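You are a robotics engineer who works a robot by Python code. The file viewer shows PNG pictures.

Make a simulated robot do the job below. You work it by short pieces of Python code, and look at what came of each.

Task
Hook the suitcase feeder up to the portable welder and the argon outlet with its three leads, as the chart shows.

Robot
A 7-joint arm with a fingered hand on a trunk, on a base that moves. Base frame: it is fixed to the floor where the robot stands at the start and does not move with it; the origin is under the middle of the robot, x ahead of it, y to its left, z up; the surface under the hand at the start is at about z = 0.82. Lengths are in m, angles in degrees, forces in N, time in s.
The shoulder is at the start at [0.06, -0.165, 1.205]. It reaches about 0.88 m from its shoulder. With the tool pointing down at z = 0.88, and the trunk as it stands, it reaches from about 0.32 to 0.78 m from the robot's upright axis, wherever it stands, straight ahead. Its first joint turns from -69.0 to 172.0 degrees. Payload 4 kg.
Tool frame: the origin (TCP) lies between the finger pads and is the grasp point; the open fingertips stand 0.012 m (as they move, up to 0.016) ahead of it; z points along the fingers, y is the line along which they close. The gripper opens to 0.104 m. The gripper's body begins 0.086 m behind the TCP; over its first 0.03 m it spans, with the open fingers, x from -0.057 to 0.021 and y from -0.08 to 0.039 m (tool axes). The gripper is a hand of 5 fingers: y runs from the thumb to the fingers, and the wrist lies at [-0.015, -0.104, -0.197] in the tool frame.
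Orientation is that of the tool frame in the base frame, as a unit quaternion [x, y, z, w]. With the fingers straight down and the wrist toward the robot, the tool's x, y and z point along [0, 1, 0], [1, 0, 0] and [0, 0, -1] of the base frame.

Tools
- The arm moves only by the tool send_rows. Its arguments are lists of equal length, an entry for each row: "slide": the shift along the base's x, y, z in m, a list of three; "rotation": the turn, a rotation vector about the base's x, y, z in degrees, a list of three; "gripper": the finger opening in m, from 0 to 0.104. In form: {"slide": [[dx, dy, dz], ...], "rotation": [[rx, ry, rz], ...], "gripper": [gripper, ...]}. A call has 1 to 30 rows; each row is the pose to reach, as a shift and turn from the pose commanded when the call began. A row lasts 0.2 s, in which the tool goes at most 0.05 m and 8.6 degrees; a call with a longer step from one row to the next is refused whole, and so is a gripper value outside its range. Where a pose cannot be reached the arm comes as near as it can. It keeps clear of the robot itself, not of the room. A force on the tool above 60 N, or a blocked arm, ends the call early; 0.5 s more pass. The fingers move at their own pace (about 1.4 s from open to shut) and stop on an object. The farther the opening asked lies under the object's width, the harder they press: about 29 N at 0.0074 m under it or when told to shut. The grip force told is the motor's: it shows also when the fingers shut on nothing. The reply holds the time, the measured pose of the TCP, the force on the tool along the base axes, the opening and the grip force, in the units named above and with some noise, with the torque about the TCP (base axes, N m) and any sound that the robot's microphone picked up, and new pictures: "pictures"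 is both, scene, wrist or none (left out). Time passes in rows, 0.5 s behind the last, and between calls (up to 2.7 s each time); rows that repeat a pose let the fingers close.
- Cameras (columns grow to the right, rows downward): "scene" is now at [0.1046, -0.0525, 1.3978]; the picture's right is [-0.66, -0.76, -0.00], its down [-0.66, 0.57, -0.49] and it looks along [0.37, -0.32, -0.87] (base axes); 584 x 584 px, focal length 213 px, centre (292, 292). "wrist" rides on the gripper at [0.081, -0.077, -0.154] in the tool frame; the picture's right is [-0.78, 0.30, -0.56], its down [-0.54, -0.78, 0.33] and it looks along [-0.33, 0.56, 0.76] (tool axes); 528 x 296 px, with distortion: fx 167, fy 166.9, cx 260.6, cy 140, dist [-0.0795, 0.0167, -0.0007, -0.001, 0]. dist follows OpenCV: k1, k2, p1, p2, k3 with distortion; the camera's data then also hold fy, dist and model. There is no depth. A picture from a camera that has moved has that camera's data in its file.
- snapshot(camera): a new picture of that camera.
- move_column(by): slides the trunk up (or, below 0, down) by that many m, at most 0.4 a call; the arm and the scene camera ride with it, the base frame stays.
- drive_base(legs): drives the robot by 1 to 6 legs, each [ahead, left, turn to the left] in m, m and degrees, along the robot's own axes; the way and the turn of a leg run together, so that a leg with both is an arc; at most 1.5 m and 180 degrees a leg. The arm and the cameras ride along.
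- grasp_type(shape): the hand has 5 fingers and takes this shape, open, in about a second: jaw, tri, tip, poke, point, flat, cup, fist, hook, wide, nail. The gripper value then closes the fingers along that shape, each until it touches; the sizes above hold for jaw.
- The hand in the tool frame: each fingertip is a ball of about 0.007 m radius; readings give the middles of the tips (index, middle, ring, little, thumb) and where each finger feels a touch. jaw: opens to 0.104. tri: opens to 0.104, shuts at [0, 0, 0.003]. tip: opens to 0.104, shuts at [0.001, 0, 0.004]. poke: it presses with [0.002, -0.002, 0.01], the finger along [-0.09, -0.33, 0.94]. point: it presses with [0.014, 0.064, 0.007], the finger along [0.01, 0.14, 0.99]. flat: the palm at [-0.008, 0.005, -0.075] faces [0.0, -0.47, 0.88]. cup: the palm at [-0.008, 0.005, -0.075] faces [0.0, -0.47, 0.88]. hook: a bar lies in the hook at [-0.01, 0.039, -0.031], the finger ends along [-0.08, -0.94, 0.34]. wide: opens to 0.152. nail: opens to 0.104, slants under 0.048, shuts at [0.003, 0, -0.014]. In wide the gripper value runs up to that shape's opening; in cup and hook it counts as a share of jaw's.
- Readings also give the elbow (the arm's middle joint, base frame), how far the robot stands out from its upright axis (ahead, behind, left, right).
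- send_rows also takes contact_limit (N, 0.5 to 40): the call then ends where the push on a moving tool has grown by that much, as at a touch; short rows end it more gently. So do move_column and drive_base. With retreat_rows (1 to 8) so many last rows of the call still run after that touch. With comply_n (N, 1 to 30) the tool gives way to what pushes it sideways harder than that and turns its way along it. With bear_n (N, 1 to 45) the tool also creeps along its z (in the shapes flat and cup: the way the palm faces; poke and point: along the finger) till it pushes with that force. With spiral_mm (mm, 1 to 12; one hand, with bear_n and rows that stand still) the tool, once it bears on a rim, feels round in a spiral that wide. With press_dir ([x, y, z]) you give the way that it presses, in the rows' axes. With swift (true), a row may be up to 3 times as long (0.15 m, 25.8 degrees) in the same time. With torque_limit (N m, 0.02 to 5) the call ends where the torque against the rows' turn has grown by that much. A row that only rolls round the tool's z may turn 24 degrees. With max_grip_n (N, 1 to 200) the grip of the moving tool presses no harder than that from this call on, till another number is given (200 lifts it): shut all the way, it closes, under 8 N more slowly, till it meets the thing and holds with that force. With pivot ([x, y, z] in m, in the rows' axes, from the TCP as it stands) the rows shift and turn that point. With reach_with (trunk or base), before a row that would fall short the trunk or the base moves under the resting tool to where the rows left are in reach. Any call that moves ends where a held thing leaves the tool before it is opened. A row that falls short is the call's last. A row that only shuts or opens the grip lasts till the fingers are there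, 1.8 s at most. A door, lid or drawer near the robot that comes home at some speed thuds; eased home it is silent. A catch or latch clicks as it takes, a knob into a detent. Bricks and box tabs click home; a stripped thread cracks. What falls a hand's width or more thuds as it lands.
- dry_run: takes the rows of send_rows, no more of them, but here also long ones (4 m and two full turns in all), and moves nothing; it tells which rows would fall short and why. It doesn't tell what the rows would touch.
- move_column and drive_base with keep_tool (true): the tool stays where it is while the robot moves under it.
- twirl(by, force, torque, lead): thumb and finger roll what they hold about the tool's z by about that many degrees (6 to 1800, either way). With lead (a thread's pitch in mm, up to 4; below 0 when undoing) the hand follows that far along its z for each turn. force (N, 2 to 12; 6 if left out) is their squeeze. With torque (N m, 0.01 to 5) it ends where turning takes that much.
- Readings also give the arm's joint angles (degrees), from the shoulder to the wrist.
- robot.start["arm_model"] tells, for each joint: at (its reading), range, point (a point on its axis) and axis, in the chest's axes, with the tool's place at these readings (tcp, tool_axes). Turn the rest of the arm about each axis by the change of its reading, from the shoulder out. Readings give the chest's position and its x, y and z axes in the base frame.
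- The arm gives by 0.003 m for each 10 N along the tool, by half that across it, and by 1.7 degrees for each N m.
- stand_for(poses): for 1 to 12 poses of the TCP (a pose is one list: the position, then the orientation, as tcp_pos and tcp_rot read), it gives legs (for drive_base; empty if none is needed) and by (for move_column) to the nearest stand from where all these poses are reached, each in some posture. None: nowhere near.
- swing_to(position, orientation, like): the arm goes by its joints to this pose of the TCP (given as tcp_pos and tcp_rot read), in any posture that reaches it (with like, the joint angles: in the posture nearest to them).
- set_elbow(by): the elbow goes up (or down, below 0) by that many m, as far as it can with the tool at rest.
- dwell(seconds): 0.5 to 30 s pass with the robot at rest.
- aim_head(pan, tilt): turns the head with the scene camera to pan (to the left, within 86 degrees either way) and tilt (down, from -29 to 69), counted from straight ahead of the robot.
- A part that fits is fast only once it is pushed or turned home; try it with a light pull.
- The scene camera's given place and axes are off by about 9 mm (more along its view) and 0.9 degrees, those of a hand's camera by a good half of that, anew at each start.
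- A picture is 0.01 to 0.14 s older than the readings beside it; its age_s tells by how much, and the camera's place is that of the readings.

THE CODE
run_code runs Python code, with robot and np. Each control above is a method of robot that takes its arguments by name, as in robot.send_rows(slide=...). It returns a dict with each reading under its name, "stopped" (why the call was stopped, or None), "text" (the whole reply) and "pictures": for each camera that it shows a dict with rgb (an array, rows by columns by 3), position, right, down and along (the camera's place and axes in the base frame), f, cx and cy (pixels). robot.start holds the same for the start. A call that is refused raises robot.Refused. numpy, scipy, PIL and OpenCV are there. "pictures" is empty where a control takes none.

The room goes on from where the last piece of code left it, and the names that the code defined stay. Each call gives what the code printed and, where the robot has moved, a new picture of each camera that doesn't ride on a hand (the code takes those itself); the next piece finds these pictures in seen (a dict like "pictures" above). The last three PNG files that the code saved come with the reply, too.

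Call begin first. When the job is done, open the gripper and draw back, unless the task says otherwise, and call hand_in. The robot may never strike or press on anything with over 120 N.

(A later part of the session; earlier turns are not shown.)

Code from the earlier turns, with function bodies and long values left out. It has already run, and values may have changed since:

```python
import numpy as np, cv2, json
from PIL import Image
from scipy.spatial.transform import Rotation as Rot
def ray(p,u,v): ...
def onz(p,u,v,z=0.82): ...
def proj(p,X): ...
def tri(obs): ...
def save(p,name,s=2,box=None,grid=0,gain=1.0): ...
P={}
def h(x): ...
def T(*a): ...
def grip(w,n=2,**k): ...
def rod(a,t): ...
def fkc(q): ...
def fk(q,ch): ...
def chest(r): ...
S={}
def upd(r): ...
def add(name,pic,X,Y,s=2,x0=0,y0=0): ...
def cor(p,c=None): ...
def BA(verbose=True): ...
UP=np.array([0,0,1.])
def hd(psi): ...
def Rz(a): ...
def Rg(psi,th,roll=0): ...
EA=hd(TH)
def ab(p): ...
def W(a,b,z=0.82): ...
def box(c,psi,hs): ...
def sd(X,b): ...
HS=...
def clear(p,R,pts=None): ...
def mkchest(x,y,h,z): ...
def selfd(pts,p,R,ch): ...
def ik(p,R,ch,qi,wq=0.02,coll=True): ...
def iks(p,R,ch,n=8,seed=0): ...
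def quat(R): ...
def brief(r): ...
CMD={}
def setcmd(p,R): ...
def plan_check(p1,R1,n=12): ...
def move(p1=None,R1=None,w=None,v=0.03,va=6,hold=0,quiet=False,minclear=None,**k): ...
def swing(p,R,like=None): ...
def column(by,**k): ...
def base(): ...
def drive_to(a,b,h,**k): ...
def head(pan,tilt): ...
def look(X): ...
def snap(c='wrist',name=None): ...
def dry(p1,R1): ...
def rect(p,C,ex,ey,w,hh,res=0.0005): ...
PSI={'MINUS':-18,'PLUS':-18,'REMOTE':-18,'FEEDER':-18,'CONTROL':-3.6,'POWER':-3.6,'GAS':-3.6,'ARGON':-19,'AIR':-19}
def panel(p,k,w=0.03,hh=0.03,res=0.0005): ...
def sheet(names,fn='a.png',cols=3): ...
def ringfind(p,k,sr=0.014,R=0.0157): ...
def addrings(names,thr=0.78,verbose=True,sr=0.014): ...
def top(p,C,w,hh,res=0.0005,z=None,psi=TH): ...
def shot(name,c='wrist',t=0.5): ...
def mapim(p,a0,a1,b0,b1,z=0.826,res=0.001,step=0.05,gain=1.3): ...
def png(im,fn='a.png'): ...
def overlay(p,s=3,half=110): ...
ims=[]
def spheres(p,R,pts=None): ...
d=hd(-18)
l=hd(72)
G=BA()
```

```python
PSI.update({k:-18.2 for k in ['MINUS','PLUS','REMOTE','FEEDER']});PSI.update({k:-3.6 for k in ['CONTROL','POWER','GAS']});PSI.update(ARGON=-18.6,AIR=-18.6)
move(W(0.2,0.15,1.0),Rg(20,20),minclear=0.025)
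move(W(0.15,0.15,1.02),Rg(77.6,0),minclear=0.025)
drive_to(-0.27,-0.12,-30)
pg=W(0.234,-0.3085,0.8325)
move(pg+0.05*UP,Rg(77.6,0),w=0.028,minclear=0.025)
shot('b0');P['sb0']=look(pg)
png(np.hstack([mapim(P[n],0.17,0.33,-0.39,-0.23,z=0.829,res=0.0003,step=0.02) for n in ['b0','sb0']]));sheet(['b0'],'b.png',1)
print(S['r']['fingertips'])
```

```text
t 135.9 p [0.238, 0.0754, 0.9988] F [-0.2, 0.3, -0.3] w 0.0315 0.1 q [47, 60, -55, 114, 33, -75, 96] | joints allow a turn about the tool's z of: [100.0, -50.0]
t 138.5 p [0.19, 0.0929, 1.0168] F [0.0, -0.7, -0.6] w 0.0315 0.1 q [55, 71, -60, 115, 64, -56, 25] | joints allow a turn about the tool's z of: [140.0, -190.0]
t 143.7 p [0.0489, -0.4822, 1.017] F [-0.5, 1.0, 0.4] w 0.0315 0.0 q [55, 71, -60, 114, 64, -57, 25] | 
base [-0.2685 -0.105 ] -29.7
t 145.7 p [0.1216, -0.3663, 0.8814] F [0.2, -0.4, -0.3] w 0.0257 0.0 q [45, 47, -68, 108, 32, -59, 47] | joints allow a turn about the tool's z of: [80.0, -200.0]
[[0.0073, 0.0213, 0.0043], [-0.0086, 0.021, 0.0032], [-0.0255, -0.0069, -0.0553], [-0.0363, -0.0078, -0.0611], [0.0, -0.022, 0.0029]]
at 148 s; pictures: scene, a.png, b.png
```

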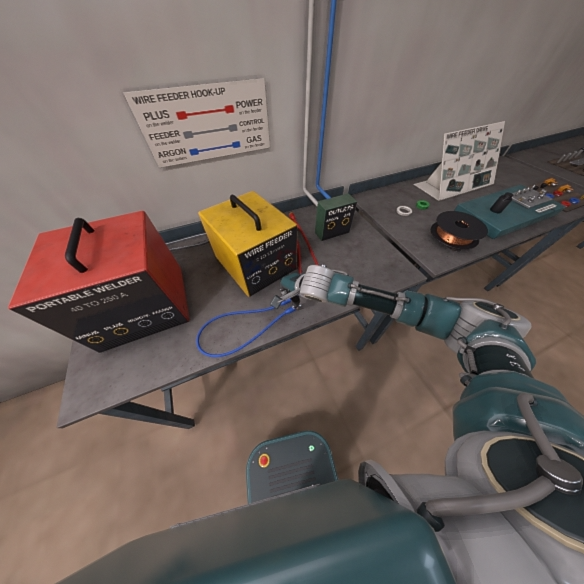

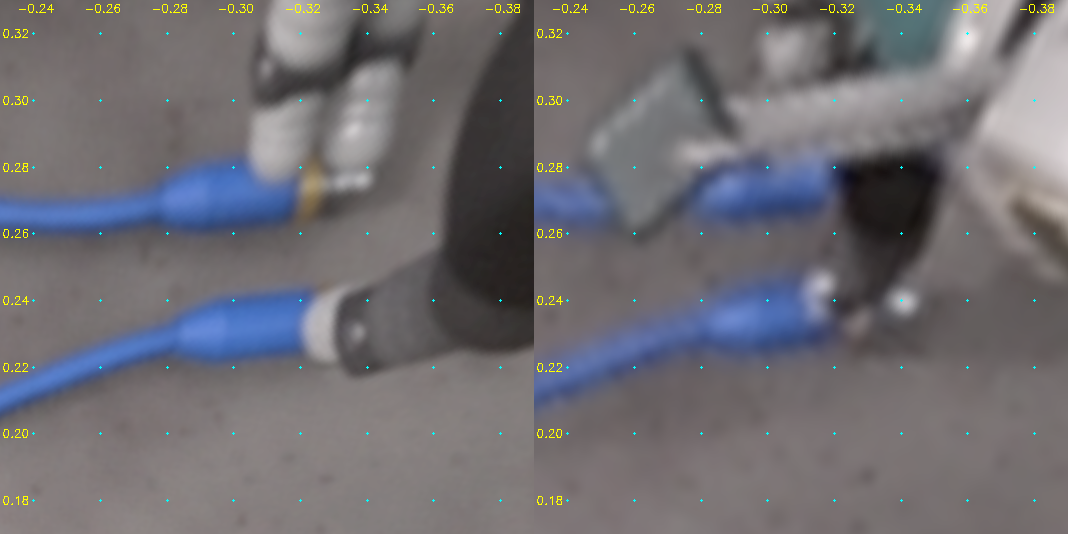

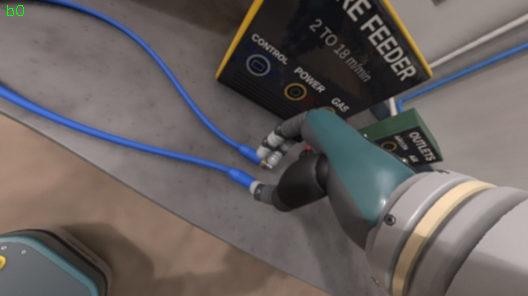

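```python
_upd=upd
def upd(r):
    _upd(r);setcmd(S['p'],S['R']);return r
def move(p1=None,R1=None,w=None,v=0.03,va=6,hold=0,quiet=False,minclear=None,**k):
    p0,Ra=S['p'],S['R']
    p1=p0 if p1 is None else np.array(p1,float);R1=Ra if R1 is None else R1
    if minclear is not None:
        c=plan_check(p1,R1)
        if c[0][0]<minclear or c[1]>0.006: raise RuntimeError('plan: '+str(c))
    if w is not None: CMD['w']=w
    w=CMD['w']
    rv=Rot.from_matrix(R1@Ra.T).as_rotvec(degrees=True);dp=p1-p0
    n=max(1,int(np.ceil(np.linalg.norm(dp)/v-1e-6)),int(np.ceil(np.linalg.norm(rv)/va-1e-6)))
    nc=int(np.ceil(n/(30-hold)));m=int(np.ceil(n/nc))
    for c in range(nc):
        ts=list(np.arange(1,m+1)/m/nc)
        if c==nc-1: ts+= [ts[-1]]*hold
        r=upd(robot.send_rows(slide=[(t*dp).tolist() for t in ts],rotation=[(t*rv).tolist() for t in ts],gripper=[w]*len(ts),**k))
        if r['stopped']: break
    if not r['stopped'] and not any(x in k for x in ('bear_n','comply_n')) and np.linalg.norm(S['p']-p1)>0.004: print('OFF by',S['p']-p1)
    if not quiet or r['stopped']: brief(r)
    return r
def brief(r):
    txt=[l for l in r['text'].split('\n') if l.split(':')[0] not in ('time_s','tcp_pos','tcp_rot','wrist_force','wrist_torque','width','grasp_force','shape','fingertips','joint angles','elbow','trunk travel left (down, up)','robot x, y, heading','stands out','chest position','chest axes','head pan, tilt',"joints allow a turn about the tool's z of")]
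    print('t',r['time_s'],'abz',ab(r['tcp_pos']),'F',r['wrist_force'],'w',r['width'],r['grasp_force'],'q',np.round(r['joint angles']).astype(int).tolist(),'|',' ; '.join(txt))
move(w=0.024,hold=2)
pg=W(0.2325,-0.3085,0.8325);R=Rg(77.6,0)
move(pg+0.015*UP,R,v=0.01,contact_limit=4)
move(pg+0.015*UP,R,hold=1);print(S['r']['fingertips'])
move(pg-0.008*UP,R,v=0.002,contact_limit=3)
r=upd(robot.dwell(seconds=0.5));brief(r);print(r['fingertips'])
shot('b1');save(P['b1'],'a.png',s=5,box=(190,100,330,230))
```

```text
t 148.2 abz [ 0.2345 -0.3066  0.8816] F [0.2, -0.2, -0.5] w 0.0234 0.0 q [45, 47, -68, 108, 32, -59, 47] | mean force: [0.13, -0.22, -0.14]
t 150.0 abz [ 0.2329 -0.3106  0.8498] F [0.1, 0.7, -0.6] w 0.0234 0.0 q [42, 47, -69, 104, 29, -55, 47] | 
t 150.6 abz [ 0.232  -0.309   0.8481] F [-0.1, 0.0, 0.8] w 0.0234 0.1 q [42, 46, -69, 104, 29, -55, 47] | 
[[0.0087, 0.0191, 0.004], [-0.0094, 0.02, 0.0043], [-0.0255, -0.0069, -0.0553], [-0.0363, -0.0078, -0.0611], [-0.0001, -0.0199, 0.0036]]
t 153.0 abz [ 0.233  -0.3088  0.8319] F [0.0, -0.2, 1.1] w 0.0248 0.0 q [40, 45, -69, 102, 28, -53, 47] | touch: [-, -, -, -, [0.0043, -0.0229, 0.0125]] ; stopped in row 10: the force on the tool changed by as much as was asked; the commanded pose now lies on the row's line, as far along as the tool got
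t 153.6 abz [ 0.233  -0.3086  0.832 ] F [0.8, 0.1, 0.9] w 0.0237 0.1 q [40, 45, -69, 103, 28, -53, 47] | mean force: [-0.01, 0.7, 1.4] ; touch: [[0.0124, 0.0196, 0.0124], -, -, -, [0.0035, -0.023, 0.0121]]
[[0.0079, 0.0197, 0.0034], [-0.0078, 0.0194, 0.0035], [-0.0255, -0.0069, -0.0553], [-0.0363, -0.0078, -0.0611], [-0.0001, -0.0199, 0.0036]]
at 154 s; pictures: scene, a.png
```

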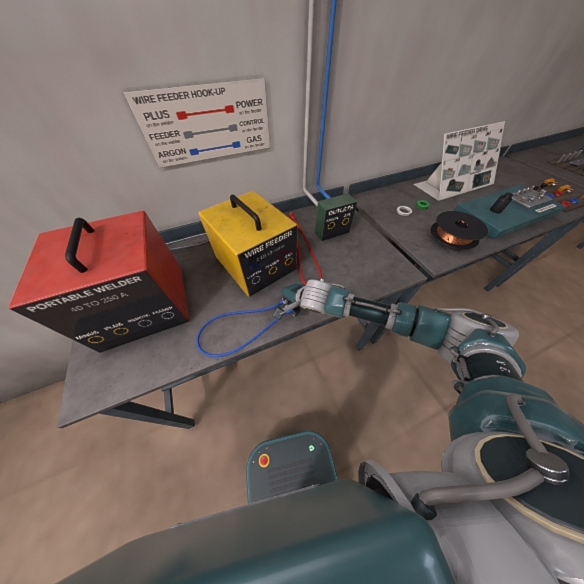

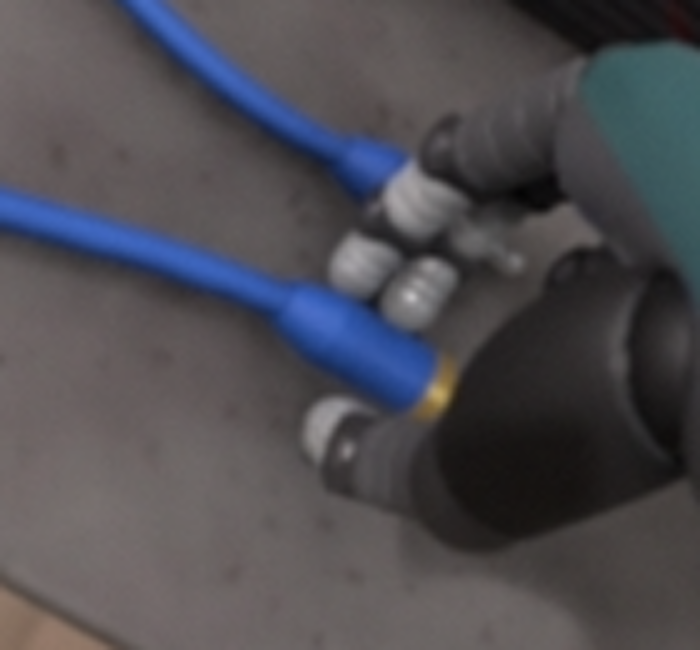

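```python
move(S['p']+0.001*UP)
move(w=0.008,hold=3,max_grip_n=15);print(S['r']['fingertips'])
shot('b2')
move(S['p']+0.04*UP,v=0.01)
shot('b3');print(S['r']['fingertips'])
def crop(p,box=(190,100,330,230),s=5):
    x0,y0,x1,y1=box;return cv2.resize(p['rgb'][y0:y1,x0:x1],None,fx=s,fy=s,interpolation=cv2.INTER_CUBIC)
png(np.hstack([crop(P['b2']),crop(P['b3'])]))
```

```text
t 154.7 abz [ 0.231  -0.3086  0.8332] F [0.3, -0.1, 0.6] w 0.0243 0.1 q [40, 45, -69, 103, 27, -53, 47] | 
t 156.4 abz [ 0.2312 -0.3083  0.8335] F [-0.6, 0.8, -0.8] w 0.0135 15.5 q [40, 45, -69, 103, 27, -53, 47] | mean force: [-0.29, -0.07, -0.05] ; touch: [[0.009, 0.0076, 0.0037], [-0.0089, 0.0091, 0.0045], -, -, [0.0, -0.0092, 0.0036]]
[[0.0098, 0.0127, 0.0039], [-0.0096, 0.0139, 0.0032], [-0.0244, -0.0068, -0.0636], [-0.0357, -0.0074, -0.068], [-0.001, -0.0147, 0.0023]]
t 158.2 abz [ 0.2304 -0.3098  0.8736] F [0.0, -0.3, -0.5] w 0.0135 15.3 q [43, 48, -67, 108, 31, -58, 46] | touch: [[0.0094, 0.0077, 0.0034], [-0.0091, 0.0092, 0.0041], -, -, [0.0002, -0.0093, 0.0036]]
[[0.0098, 0.0127, 0.0039], [-0.0096, 0.0139, 0.0032], [-0.025, -0.0037, -0.0655], [-0.0371, -0.0051, -0.0703], [-0.001, -0.0147, 0.0023]]
at 159 s; pictures: scene, a.png
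```

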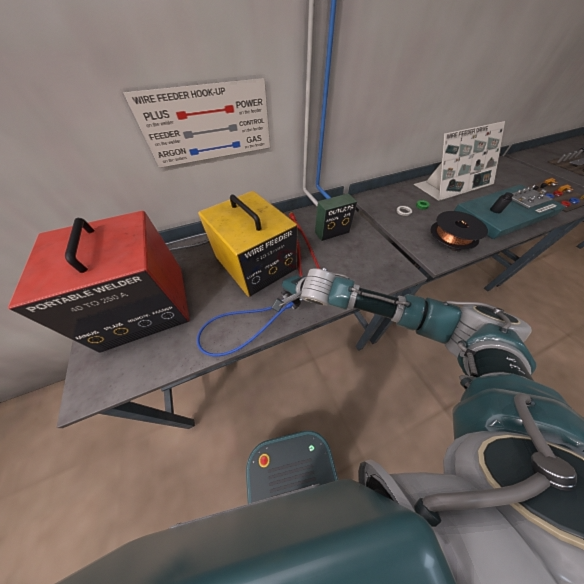

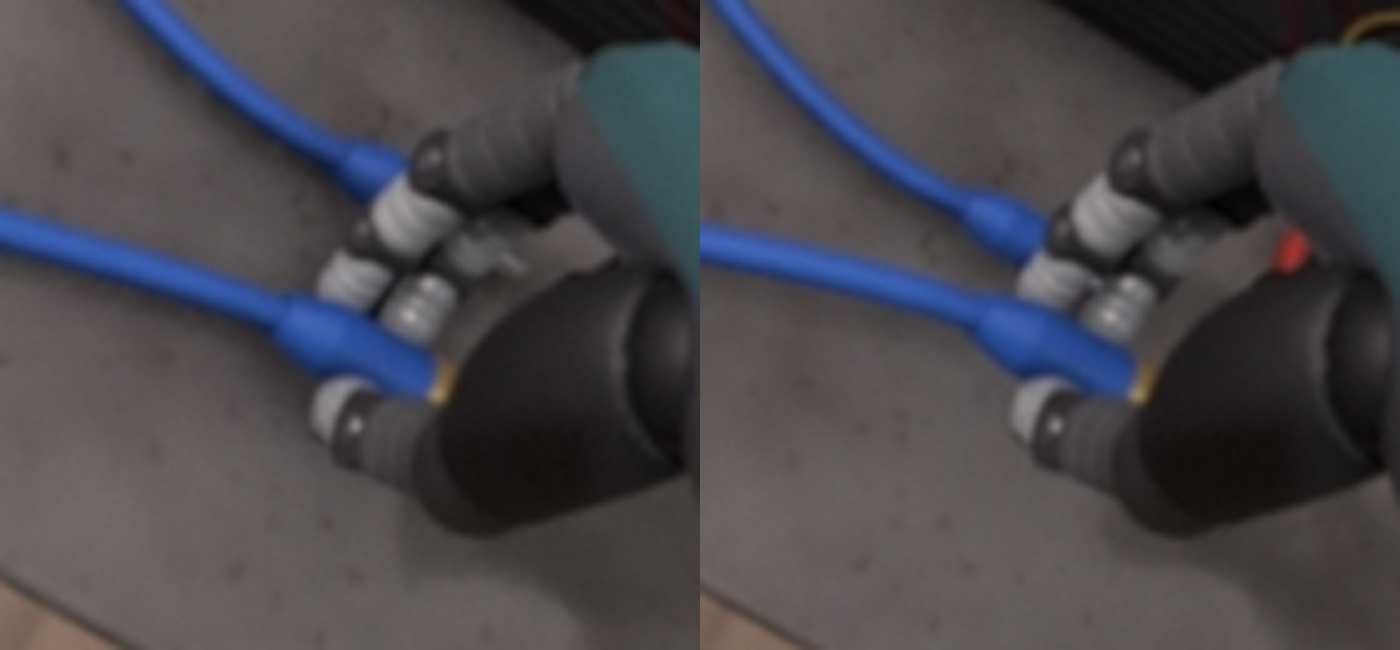

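```python
move(W(0.2,-0.5,0.86),Rg(77.6,0),v=0.02,minclear=0.015)
move(W(0.23,-0.6,0.86),Rg(120,0),v=0.02,minclear=0.015)
move(W(0.37,-0.63,0.86),Rg(161,0),v=0.02,minclear=0.015)
shot('b4');P['sb1']=look(W(0.3,-0.45))
png(mapim(P['sb1'],0.05,0.6,-0.8,0.1,res=0.001));sheet(['b4'],'b.png',1)
```

```text
t 161.9 abz [ 0.2007 -0.4969  0.8578] F [0.0, 0.1, -0.4] w 0.0141 15.4 q [42, 67, -68, 97, 54, -34, 23] | touch: [[0.0087, 0.0085, 0.0032], [-0.0094, 0.0101, 0.0037], -, -, [-0.0006, -0.0094, 0.0032]]
t 164.5 abz [ 0.231  -0.6011  0.8602] F [0.3, 0.1, -0.6] w 0.0137 15.1 q [52, 53, -60, 50, 112, -64, -81] | touch: [[0.0085, 0.0083, 0.0047], [-0.0091, 0.0089, 0.0039], -, -, [0.0005, -0.0093, 0.0027]]
Traceback (most recent call last):
  File "code27", line 4, in <module>
    move(W(0.37,-0.63,0.86),Rg(161,0),v=0.02,minclear=0.015)
    ~~~~^^^^^^^^^^^^^^^^^^^^^^^^^^^^^^^^^^^^^^^^^^^^^^^^^^^^
  File "code25", line 10, in move
    if c[0][0]<minclear or c[1]>0.006: raise RuntimeError('plan: '+str(c))
                                       ^^^^^^^^^^^^^^^^^^^^^^^^^^^^^^^^^^^
RuntimeError: plan: ((0.057, 'table', 11, np.float64(0.08)), np.float64(0.1314), array([  70.,   28.,  -62.,    7.,   99.,  -84., -127.]))
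at 165 s; pictures: scene
```

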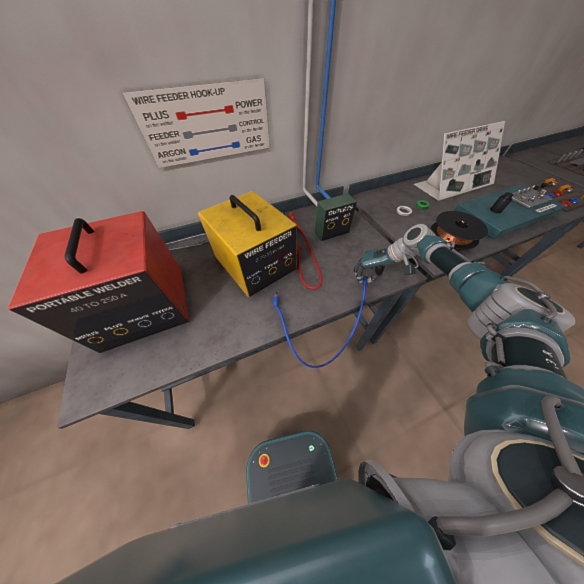

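```python
drive_to(-0.22,-0.42,-25,keep_tool=True)
move(W(0.40,-0.63,0.86),Rg(150,0),v=0.015,minclear=0.015)
shot('b4');P['sb1']=look(W(0.3,-0.45))
png(mapim(P['sb1'],0.0,0.6,-0.8,0.1,res=0.001));sheet(['b4'],'b.png',1)
```

```text
t 172.8 abz [ 0.2308 -0.6019  0.8618] F [-0.1, -0.7, -0.4] w 0.0126 15.3 q [45, 60, -74, 109, 66, -39, -8] | touch: [[0.0086, 0.0081, 0.0044], [-0.0073, 0.0091, 0.0043], -, -, [0.0001, -0.0101, 0.0039]]
base [-0.2082 -0.4168] -24.3
t 175.7 abz [ 0.3987 -0.6289  0.8591] F [0.3, 0.3, -0.1] w 0.0127 15.0 q [60, 30, -67, 49, 103, -68, -80] | touch: [[0.0086, 0.0079, 0.0055], [-0.0078, 0.0082, 0.0039], -, -, [-0.0001, -0.0097, 0.0036]]
at 177 s; pictures: scene, a.png, b.png
```

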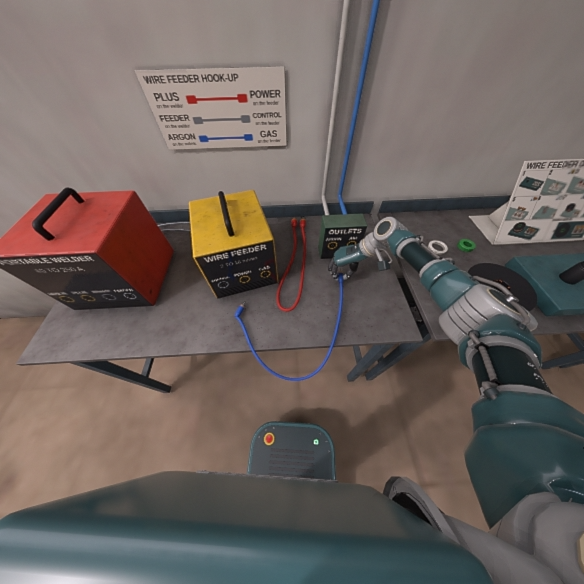

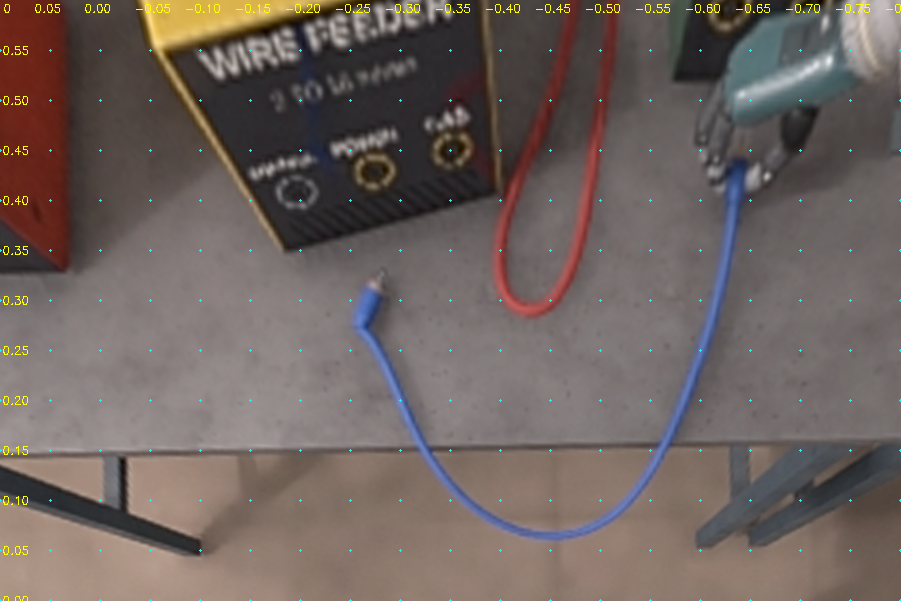

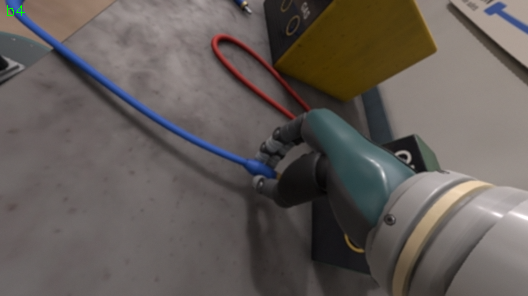

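```python
move(W(0.415,-0.63,0.845),Rg(155,0),v=0.01)
move(W(0.415,-0.63,0.830),Rg(155,0),v=0.003,contact_limit=2.5)
move(w=0.026,hold=3)
shot('b5')
move(S['p']+0.06*UP,v=0.015)
shot('b6');P['sb2']=snap('scene')
png(mapim(P['sb2'],0.0,0.6,-0.8,0.1,res=0.001));sheet(['b5','b6'],'b.png',2)
```

```text
t 178.5 abz [ 0.4168 -0.6292  0.8478] F [-0.6, -0.5, -0.1] w 0.0127 15.6 q [62, 23, -66, 33, 104, -73, -92] | touch: [[0.007, 0.0076, 0.0048], [-0.0081, 0.0078, 0.0038], -, -, [0.0004, -0.0097, 0.0038]]
t 180.3 abz [ 0.4166 -0.6315  0.8334] F [-0.3, 0.3, 1.0] w 0.0126 14.8 q [62, 20, -65, 27, 104, -73, -96] | touch: [[0.009, 0.0079, 0.0046], [-0.0082, 0.009, 0.0049], -, -, [0.0009, -0.0106, 0.0034]] ; stopped in row 6: the force on the tool changed by as much as was asked; the commanded pose now lies on the row's line, as far along as the tool got
t 182.7 abz [ 0.415  -0.6296  0.8329] F [0.1, -0.2, 0.2] w 0.0267 0.0 q [62, 20, -65, 28, 104, -73, -95] | mean force: [-0.02, 0.12, 0.11]
t 184.6 abz [ 0.416  -0.6315  0.8924] F [1.4, -0.5, 0.2] w 0.0267 0.0 q [64, 27, -64, 43, 102, -75, -84] |
at 185 s; pictures: scene, a.png, b.png
```

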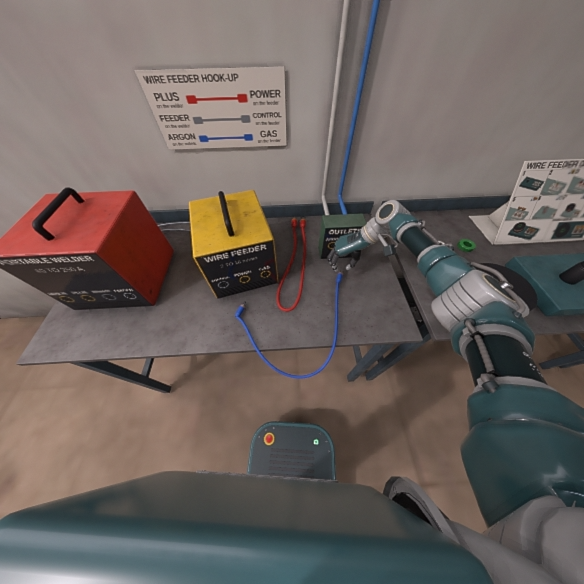

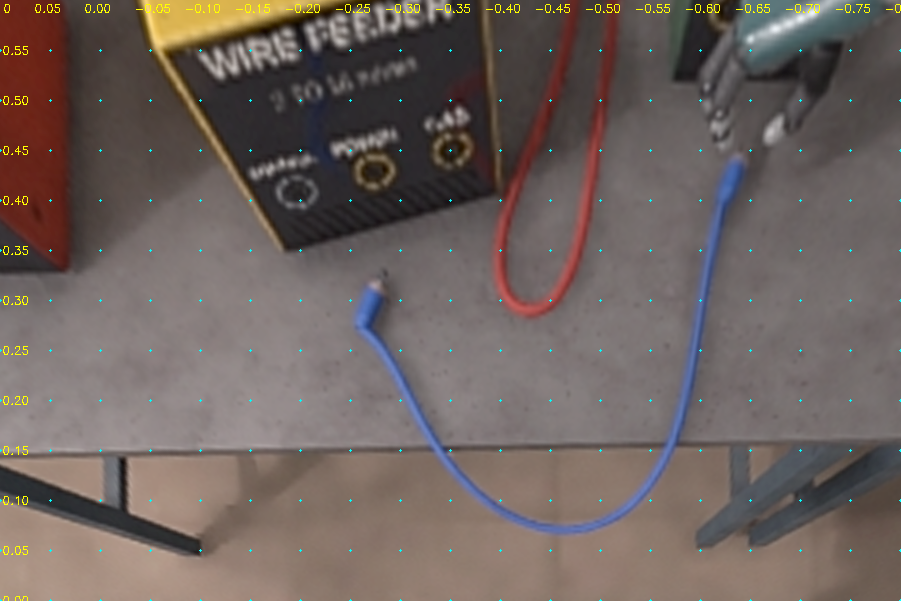

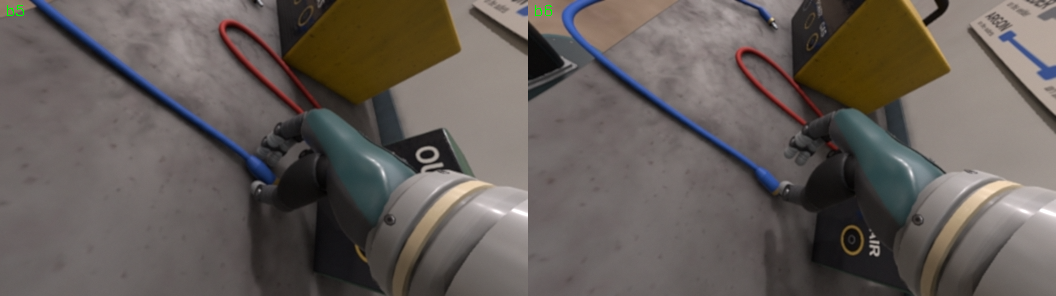

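```python
move(W(0.36,-0.62,0.96),Rg(130,0),minclear=0.02,quiet=True)
move(W(0.34,-0.62,0.96),Rg(60,0),minclear=0.02,quiet=True)
drive_to(-0.2,-0.3,-30,keep_tool=True)
move(W(0.40,-0.64,0.90),Rg(-28,35),minclear=0.02)
shot('b7')
def pmap(p,C,psi,w=0.05,res=0.00025,step=0.01,gain=1.2):
    im=top(p,C,w,w,res,psi=psi);im=(255*(im/255.)**(1/gain)).astype(np.uint8)
    n=int(round(w/res));k=int(w/step+1e-6)
    for i in range(-k,k+1):
        X=n+int(round(i*step/res))
        cv2.putText(im,f'{i*step*1000:.0f}',(X-8,12),0,0.35,(255,255,0),1);cv2.putText(im,f'{-i*step*1000:.0f}',(1,X+4),0,0.35,(255,255,0),1)
        for j in range(-k,k+1): cv2.circle(im,(X,n+int(round(j*step/res))),1,(0,255,255) if (i or j) else (255,0,0),-1)
    return im
C=W(0.415,-0.63,0.829)
png(np.hstack([pmap(P[n],C,-30) for n in ['b7','b6','sb2']]));sheet(['b7'],'b.png',1)
```

```text
t 194.1 abz [ 0.3403 -0.6182  0.9566] F [-0.1, -0.1, 0.4] w 0.0267 0.0 q [56, 53, -66, 102, 42, -65, 51] | 
base [-0.2035 -0.3033] -30.5
t 197.8 abz [ 0.3981 -0.6407  0.9008] F [0.1, 0.2, -0.3] w 0.0267 0.1 q [41, 28, -52, 84, -2, -92, 138] |
at 198 s; pictures: scene, a.png, b.png
```

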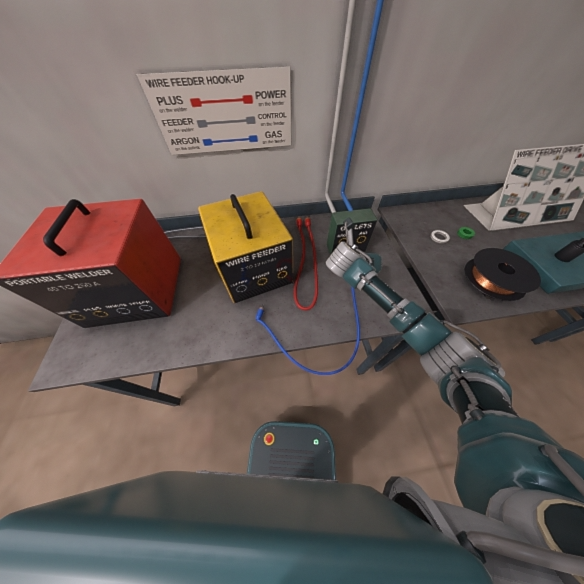

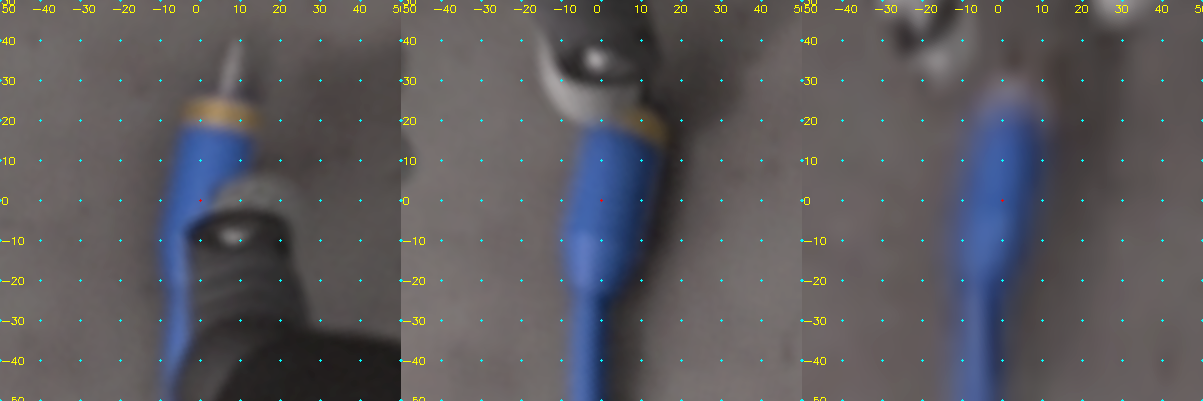

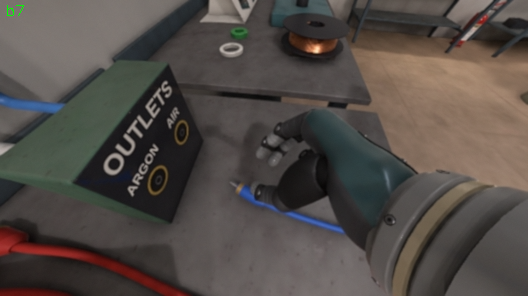

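```python
PL={'blue':dict(r=0.009,L=0.033,Lc=0.047,rc=0.0045,pin=0.018,rp=0.003),'red':dict(r=0.012,L=0.033,Lc=0.047,rc=0.006,pin=0.016,rp=0.005),'grey':dict(r=0.011,L=0.033,Lc=0.047,rc=0.004,pin=0.014,rp=0.005)}
def local(C,psi,x,y): return C+x*1e-3*hd(psi-90)+y*1e-3*hd(psi)
def drawplug(p,F,d,kind,half=30,s=8,extra=(),gain=1.2,cen=None,draw=True):
    c=cor(p);m=PL[kind];d=d/np.linalg.norm(d)
    cen=proj(c,F-0.01*d if cen is None else cen)[0];H,Wd=p['rgb'].shape[:2]
    x0=int(np.clip(cen[0]-half,0,Wd-2*half));y0=int(np.clip(cen[1]-half,0,H-2*half))
    im=cv2.resize(p['rgb'][y0:y0+2*half,x0:x0+2*half],None,fx=s,fy=s,interpolation=cv2.INTER_CUBIC)
    im=(255*(im/255.)**(1/gain)).astype(np.uint8)
    if not draw: return im
    def px(X): return np.round((proj(c,X)-[x0,y0]+.5)*s-.5).astype(np.int32)
    v=c['position']-F;e1=np.cross(d,v);e1/=np.linalg.norm(e1);e2=np.cross(e1,d)
    prof=[(-m['Lc'],m['rc']),(-m['L'],m['r']),(0,m['r']),(0,m['rp']),(m['pin'],m['rp'])]
    cv2.polylines(im,[px(np.array([F+t*d+rr*e1 for t,rr in prof]+[F+t*d-rr*e1 for t,rr in prof[::-1]]))],True,(0,255,0),1,cv2.LINE_AA)
    a=np.linspace(0,np.pi,13)[:,None]
    for t in (0,-0.007): cv2.polylines(im,[px(F+t*d+m['r']*(np.cos(a)*e1+np.sin(a)*e2))],False,(0,255,0),1,cv2.LINE_AA)
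    for X in extra: cv2.drawMarker(im,tuple(int(t) for t in px(X)[0]),(255,0,255),cv2.MARKER_CROSS,10,1)
    return im
def grasp_pose(F,psi,th,back=0.021,zt=None):
    R=Rg(psi,th);t=np.radians(th)
    z=0.8202+0.0124*np.cos(t)+0.0135*np.sin(t) if zt is None else zt
    A=F-back*hd(psi)            # point on the plug's axis that the thumb should meet
    return A-R[:,2]*((z-A[2])/np.cos(t)),R
F=local(C,-30,5.5,24);psi=-40.5
pg,R=grasp_pose(F,psi,12)
move(pg+0.025*UP,R,w=0.03,minclear=0.01);move(pg+0.02*UP,R)
shot('b8')
png(np.hstack([drawplug(P[n],F,hd(psi),'blue') for n in ['b6','b7','b8']]))
```

```text
t 199.7 abz [ 0.4189 -0.6324  0.8617] F [0.0, -0.3, 0.5] w 0.0312 0.1 q [55, 10, -50, 46, 7, -99, 128] | 
t 200.4 abz [ 0.417  -0.632   0.8533] F [-0.7, -0.6, -0.3] w 0.0312 0.1 q [54, 11, -50, 47, 7, -98, 129] |
at 201 s; pictures: scene, a.png
```

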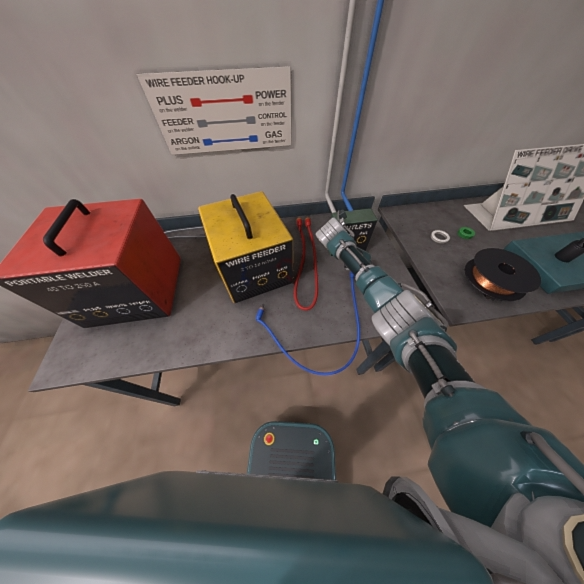

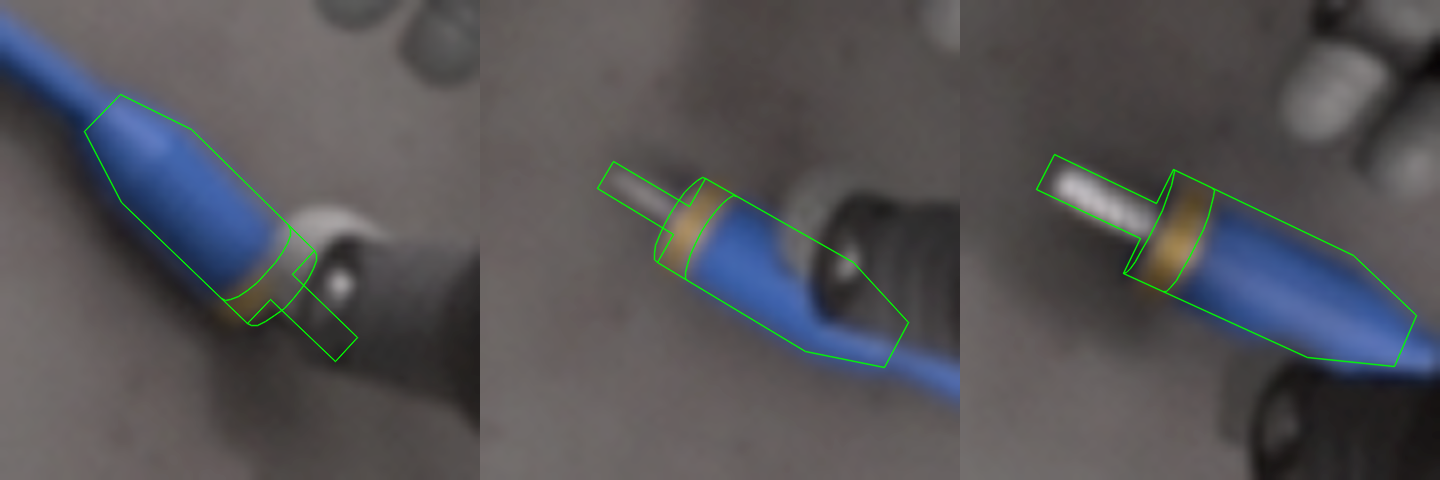

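```python
def descend(pg,R):
    move(pg+0.004*UP,R,v=0.008,contact_limit=4,quiet=True)
    move(pg+0.004*UP,R,quiet=True)
    r=move(pg,R,v=0.002,contact_limit=3);return r
descend(pg,R)
move(w=0.0,hold=3,max_grip_n=25);print(S['r']['fingertips'])
shot('b9')
Ft=S['R'].T@(F-S['p']);dt=S['R'].T@hd(psi);print(Ft,dt)
move(S['p']+0.06*UP,v=0.01)
shot('b10');Pose={'b10':(S['p'],S['R'])}
png(np.hstack([drawplug(P['b9'],F,hd(psi),'blue'),drawplug(P['b10'],S['p']+S['R']@Ft,S['R']@dt,'blue')]))
```

```text
t 203.4 abz [ 0.4182 -0.6322  0.8361] F [0.3, -0.2, -0.2] w 0.0312 0.1 q [53, 9, -50, 42, 6, -95, 129] | 
t 205.3 abz [ 0.4184 -0.6321  0.8359] F [0.3, 0.8, 1.0] w 0.0121 24.7 q [54, 9, -50, 42, 6, -95, 129] | mean force: [0.03, 0.07, 0.49] ; touch: [[0.0086, 0.009, 0.0053], [-0.0079, 0.0094, 0.0042], -, -, [0.0002, -0.0079, 0.0038]]
[[0.0078, 0.0133, 0.0033], [-0.0075, 0.0135, 0.0041], [-0.0251, -0.0066, -0.061], [-0.036, -0.0071, -0.0678], [0.0002, -0.0118, 0.0021]]
[0.0188 0.0003 0.0111] [ 0.9778 -0.0014  0.2094]
t 207.5 abz [ 0.4169 -0.6315  0.8933] F [-0.1, -0.2, -0.2] w 0.012 24.9 q [55, 12, -48, 53, 7, -104, 126] | touch: [[0.0077, 0.0092, 0.0048], [-0.0085, 0.0091, 0.0037], -, -, [-0.0002, -0.0074, 0.0047]]
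at 208 s; pictures: scene, a.png
```

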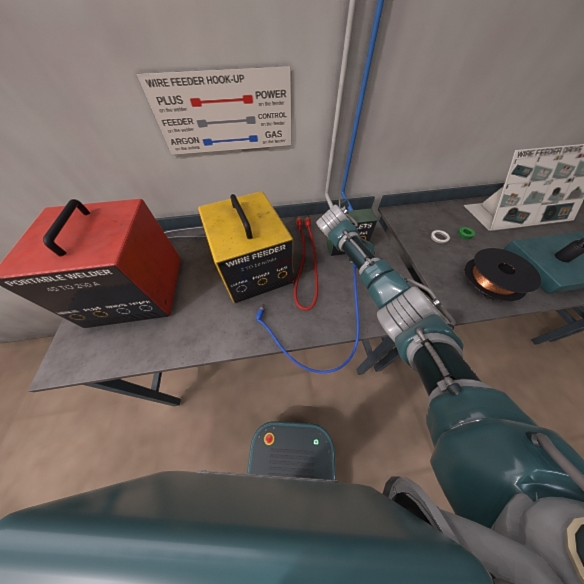

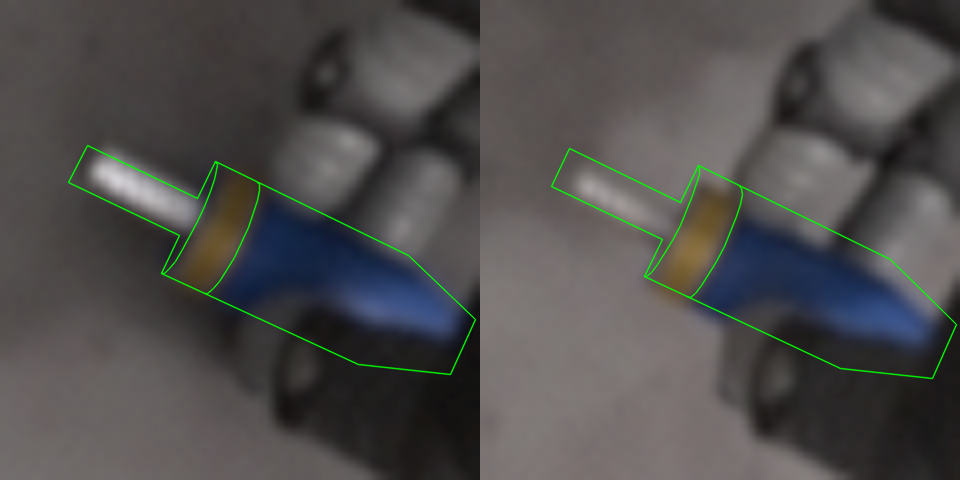

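```python
def ins_pose(k,gap,Ft,dt,roll=0,dx=0,dz=0):
    # front face of the plug 'gap' before the panel
    n=hd(PSI[k]);d=dt/np.linalg.norm(dt);y=np.array([0,1.,0]);y=y-d*(y@d);y/=np.linalg.norm(y)
    A=np.stack([d,y,np.cross(d,y)],1);rt=hd(PSI[k]-90)
    R=rod(n,np.radians(roll))@np.stack([n,rt,np.cross(n,rt)],1)@A.T
    return G[k]-gap*n+dx*rt+dz*UP-R@Ft,R
def exact(p,R,n=2,**k):
    for i in range(n):
        move(p,R,quiet=True,hold=1,**k)
        if np.linalg.norm(S['p']-p)<0.0004: break
    return S['p']-p
def held(name,kind,k=None,**kw):
    return drawplug(P[name],S['p']+S['R']@Ft,S['R']@dt,kind,extra=[G[k]] if k else (),**kw)
Ft=np.array([0.0183,0.0005,0.0115])
p,R=ins_pose('ARGON',0.05,Ft,dt);move(p,R,v=0.015,minclear=0.01)
p,R=ins_pose('ARGON',0.026,Ft,dt);print(plan_check(p,R),clear(*ins_pose('ARGON',0.0,Ft,dt)));print(exact(p,R,v=0.008))
shot('b11');addrings(['b7','b11'],thr=0.9)
png(held('b11','blue','ARGON',half=45));sheet(['b11'],'b.png',1)
```

```text
t 209.1 abz [ 0.4515 -0.611   0.9053] F [0.0, 0.3, -0.1] w 0.012 25.1 q [56, 15, -53, 58, 10, -94, 112] | touch: [[0.0071, 0.008, 0.0052], [-0.0122, 0.0071, 0.0039], -, -, [-0.0025, -0.0078, 0.004]]
((0.037, 'outlet', 10, np.float64(1.0)), np.float64(0.0), array([ 59.,  11., -53.,  48.,   9., -89., 110.])) (0.011, 'outlet', 10)
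t 211.4 abz [ 0.4744 -0.6107  0.9008] F [0.3, -0.2, -0.5] w 0.0 23.0 q [59, 11, -53, 48, 9, -89, 110] | stopped in row 1: the held thing left the tool; the commanded pose is now the measured one
[-0.0013  0.0001 -0.0011]
b7 ['ARGO 0.97 (1.6,-1.8)', 'AIR 0.97 (1.9,-1.6)']
b11 []
at 212 s; pictures: scene, a.png, b.png
```

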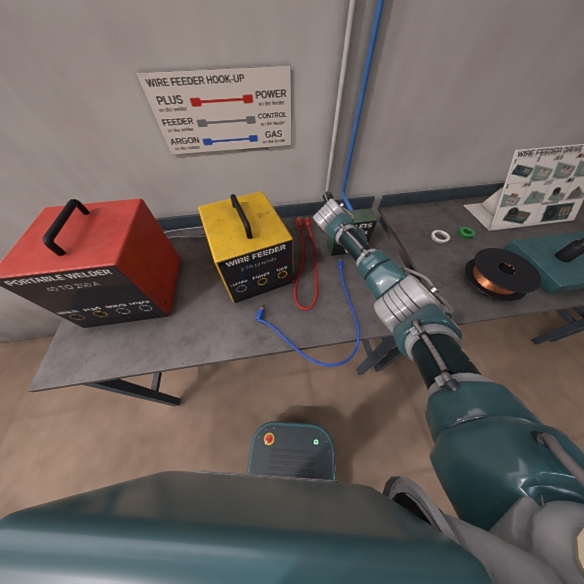

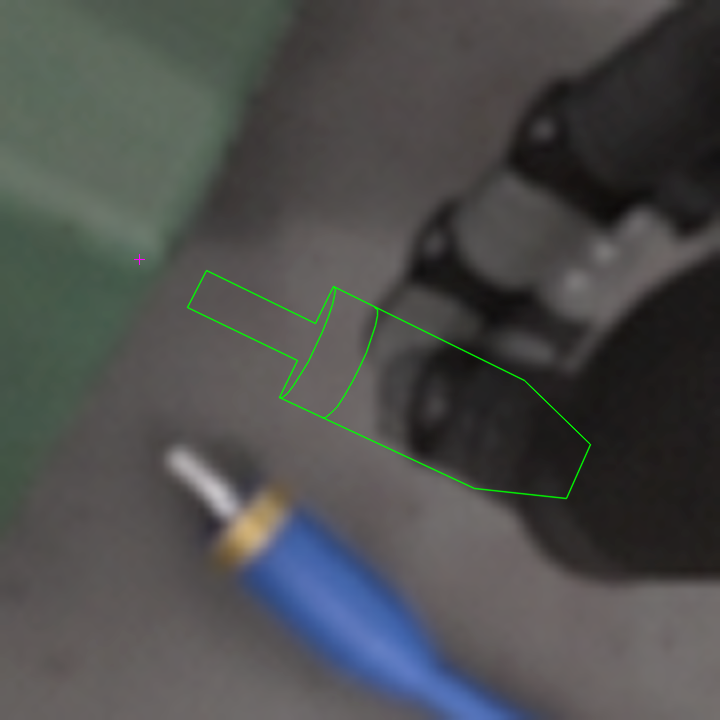

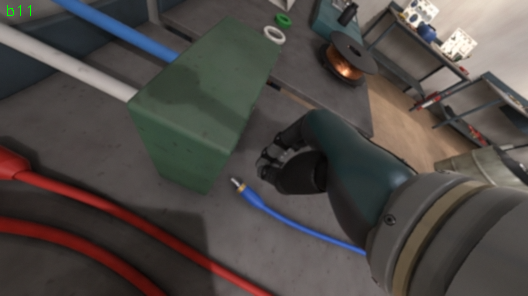

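```python
move(S['p']-0.02*EA,w=0.03,hold=1);move(S['p']-0.025*UP)
shot('b12')
C=W(0.465,-0.62,0.829)
png(np.hstack([pmap(P[n],C,-30) for n in ['b11','b12']]))
```

```text
t 212.8 abz [ 0.4553 -0.6123  0.9016] F [0.4, -0.2, -0.2] w 0.0272 0.2 q [56, 14, -52, 56, 9, -93, 111] | 
t 213.5 abz [ 0.456  -0.6104  0.8757] F [0.2, -0.9, 0.2] w 0.03 0.0 q [55, 13, -53, 52, 8, -89, 112] |
at 214 s; pictures: scene, a.png
```

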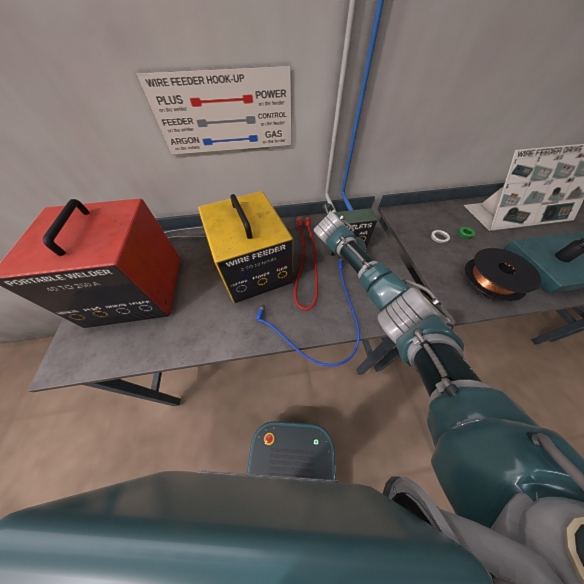

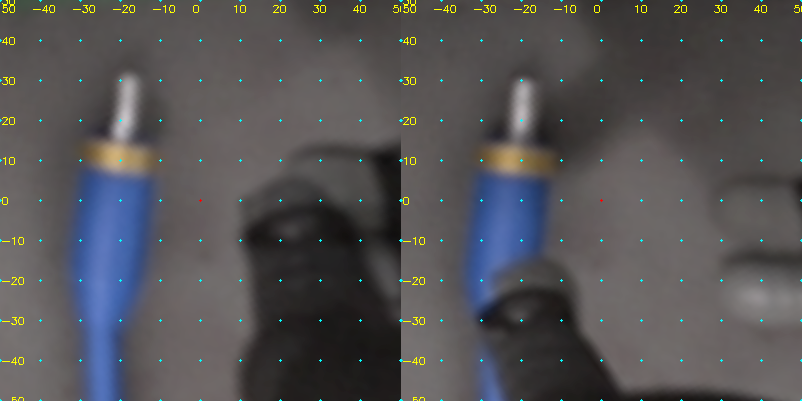

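```python
F=local(C,-30,-20.5,14);psi=-36
pg,R=grasp_pose(F,psi,4,back=0.019)
move(pg+0.025*UP,R,w=0.03,minclear=0.01,quiet=True)
def descend(pg,R,f=3):
    move(pg+0.005*UP,R,v=0.008,contact_limit=4,quiet=True)
    move(pg+0.005*UP,R,quiet=True)
    r=move(pg-0.004*UP,R,v=0.002,contact_limit=f,quiet=True);return r
descend(pg,R)
move(w=0.008,hold=3,max_grip_n=12)
Ft=S['R'].T@(F-S['p']);dt=S['R'].T@hd(psi);print(Ft,dt)
def touch(r=None):
    r=r or S['r'];return [l for l in r['text'].split('\n') if l.startswith('touch')]
ims=[]
shot('t');ims.append(held('t','blue',s=6))
move(S['p']+0.012*UP,v=0.006)
for f in [12,12,20,20]:
    move(w=0.005,hold=1,max_grip_n=f,quiet=True);shot('t',t=4);ims.append(held('t','blue',s=6));print(f,S['r']['width'],S['r']['grasp_force'],touch(),np.array(S['r']['fingertips'])[[0,1,4]].ravel())
png(np.hstack(ims))
```

```text
Traceback (most recent call last):
  File "code35", line 4, in <module>
    move(pg+0.025*UP,R,w=0.03,minclear=0.01,quiet=True)
    ~~~~^^^^^^^^^^^^^^^^^^^^^^^^^^^^^^^^^^^^^^^^^^^^^^^
  File "code25", line 10, in move
    if c[0][0]<minclear or c[1]>0.006: raise RuntimeError('plan: '+str(c))
                                       ^^^^^^^^^^^^^^^^^^^^^^^^^^^^^^^^^^^
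RuntimeError: plan: ((0.034, 'outlet', 9, np.float64(1.0)), np.float64(0.0153), array([ 69.,  -6., -61.,   7.,  20., -83., 118.]))
at 214 s; pictures: none, as the robot has not moved
```

```python
drive_to(-0.12,-0.31,-30,keep_tool=True)
move(pg+0.025*UP,R,w=0.03,minclear=0.01,quiet=True)
def descend(pg,R,f=3):
    move(pg+0.005*UP,R,v=0.008,contact_limit=4,quiet=True)
    move(pg+0.005*UP,R,quiet=True)
    r=move(pg-0.004*UP,R,v=0.002,contact_limit=f,quiet=True);return r
descend(pg,R)
move(w=0.008,hold=3,max_grip_n=12)
Ft=S['R'].T@(F-S['p']);dt=S['R'].T@hd(psi);print(Ft,dt)
def touch(r=None):
    r=r or S['r'];return [l for l in r['text'].split('\n') if l.startswith('touch')]
ims=[]
shot('t');ims.append(held('t','blue',s=5))
move(S['p']+0.012*UP,v=0.006)
for f in [12,12,20,20]:
    move(w=0.005,hold=1,max_grip_n=f,quiet=True);shot('t',t=4);ims.append(held('t','blue',s=5));print(f,S['r']['width'],S['r']['grasp_force'],touch(),np.array(S['r']['fingertips'])[[0,1,4]].ravel())
png(np.hstack(ims))
```

```text
t 216.2 abz [ 0.4568 -0.6115  0.8757] F [0.1, 0.2, 0.0] w 0.03 0.2 q [44, 24, -52, 80, 8, -101, 117] | 
base [-0.1196 -0.3054] -30.1
t 221.0 abz [ 0.4644 -0.5968  0.8322] F [-0.4, -0.1, 0.3] w 0.0298 0.1 q [49, 10, -49, 53, 7, -104, 124] | touch: [-, [-0.013, 0.02, 0.0119], -, -, -] ; stopped in row 5: the force on the tool changed by as much as was asked; the commanded pose now lies on the row's line, as far along as the tool got
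t 222.5 abz [ 0.4644 -0.5968  0.8319] F [-1.0, 0.8, 0.0] w 0.0161 12.2 q [49, 10, -49, 53, 7, -104, 124] | mean force: [0.31, 0.09, 0.33] ; touch: [[0.0084, 0.01, 0.004], [-0.0096, 0.0105, 0.0042], -, -, [0.0006, -0.0077, 0.002]]
[0.0189 0.0001 0.0042] [ 0.9976 -0.0006  0.0696]
t 223.8 abz [ 0.465  -0.5974  0.8449] F [0.3, 0.2, 0.0] w 0.0161 12.0 q [50, 10, -49, 54, 7, -106, 123] | touch: [[0.0082, 0.0098, 0.0041], [-0.0082, 0.0105, 0.003], -, -, [0.0001, -0.0083, 0.0034]]
12 0.0166 11.9 ['touch: [[0.0073, 0.0101, 0.0041], [-0.0078, 0.0099, 0.0034], -, -, [0.0, -0.0082, 0.0018]]'] [ 0.0088  0.0151  0.0031 -0.0088  0.0151  0.003  -0.0003 -0.0133  0.0017]
12 0.0158 12.5 ['touch: [[0.007, 0.0105, 0.0034], [-0.0089, 0.0091, 0.0029], -, -, [0.0002, -0.0076, 0.0026]]'] [ 0.0084  0.0134  0.0033 -0.0095  0.0146  0.0029  0.0005 -0.0138  0.0026]
20 0.0143 19.5 ['touch: [[0.0068, 0.0091, 0.0039], [-0.0088, 0.0092, 0.0023], -, -, [0.0001, -0.008, 0.002]]'] [ 0.0084  0.0134  0.0033 -0.0095  0.0146  0.0029 -0.0006 -0.0129  0.0014]
20 0.0137 20.4 ['touch: [[0.0095, 0.0081, 0.0036], [-0.0075, 0.009, 0.0047], -, -, [0.001, -0.009, 0.0026]]'] [ 0.0092  0.0128  0.0029 -0.0076  0.014   0.0039 -0.0006 -0.0129  0.0014]
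at 242 s; pictures: scene, a.png
```

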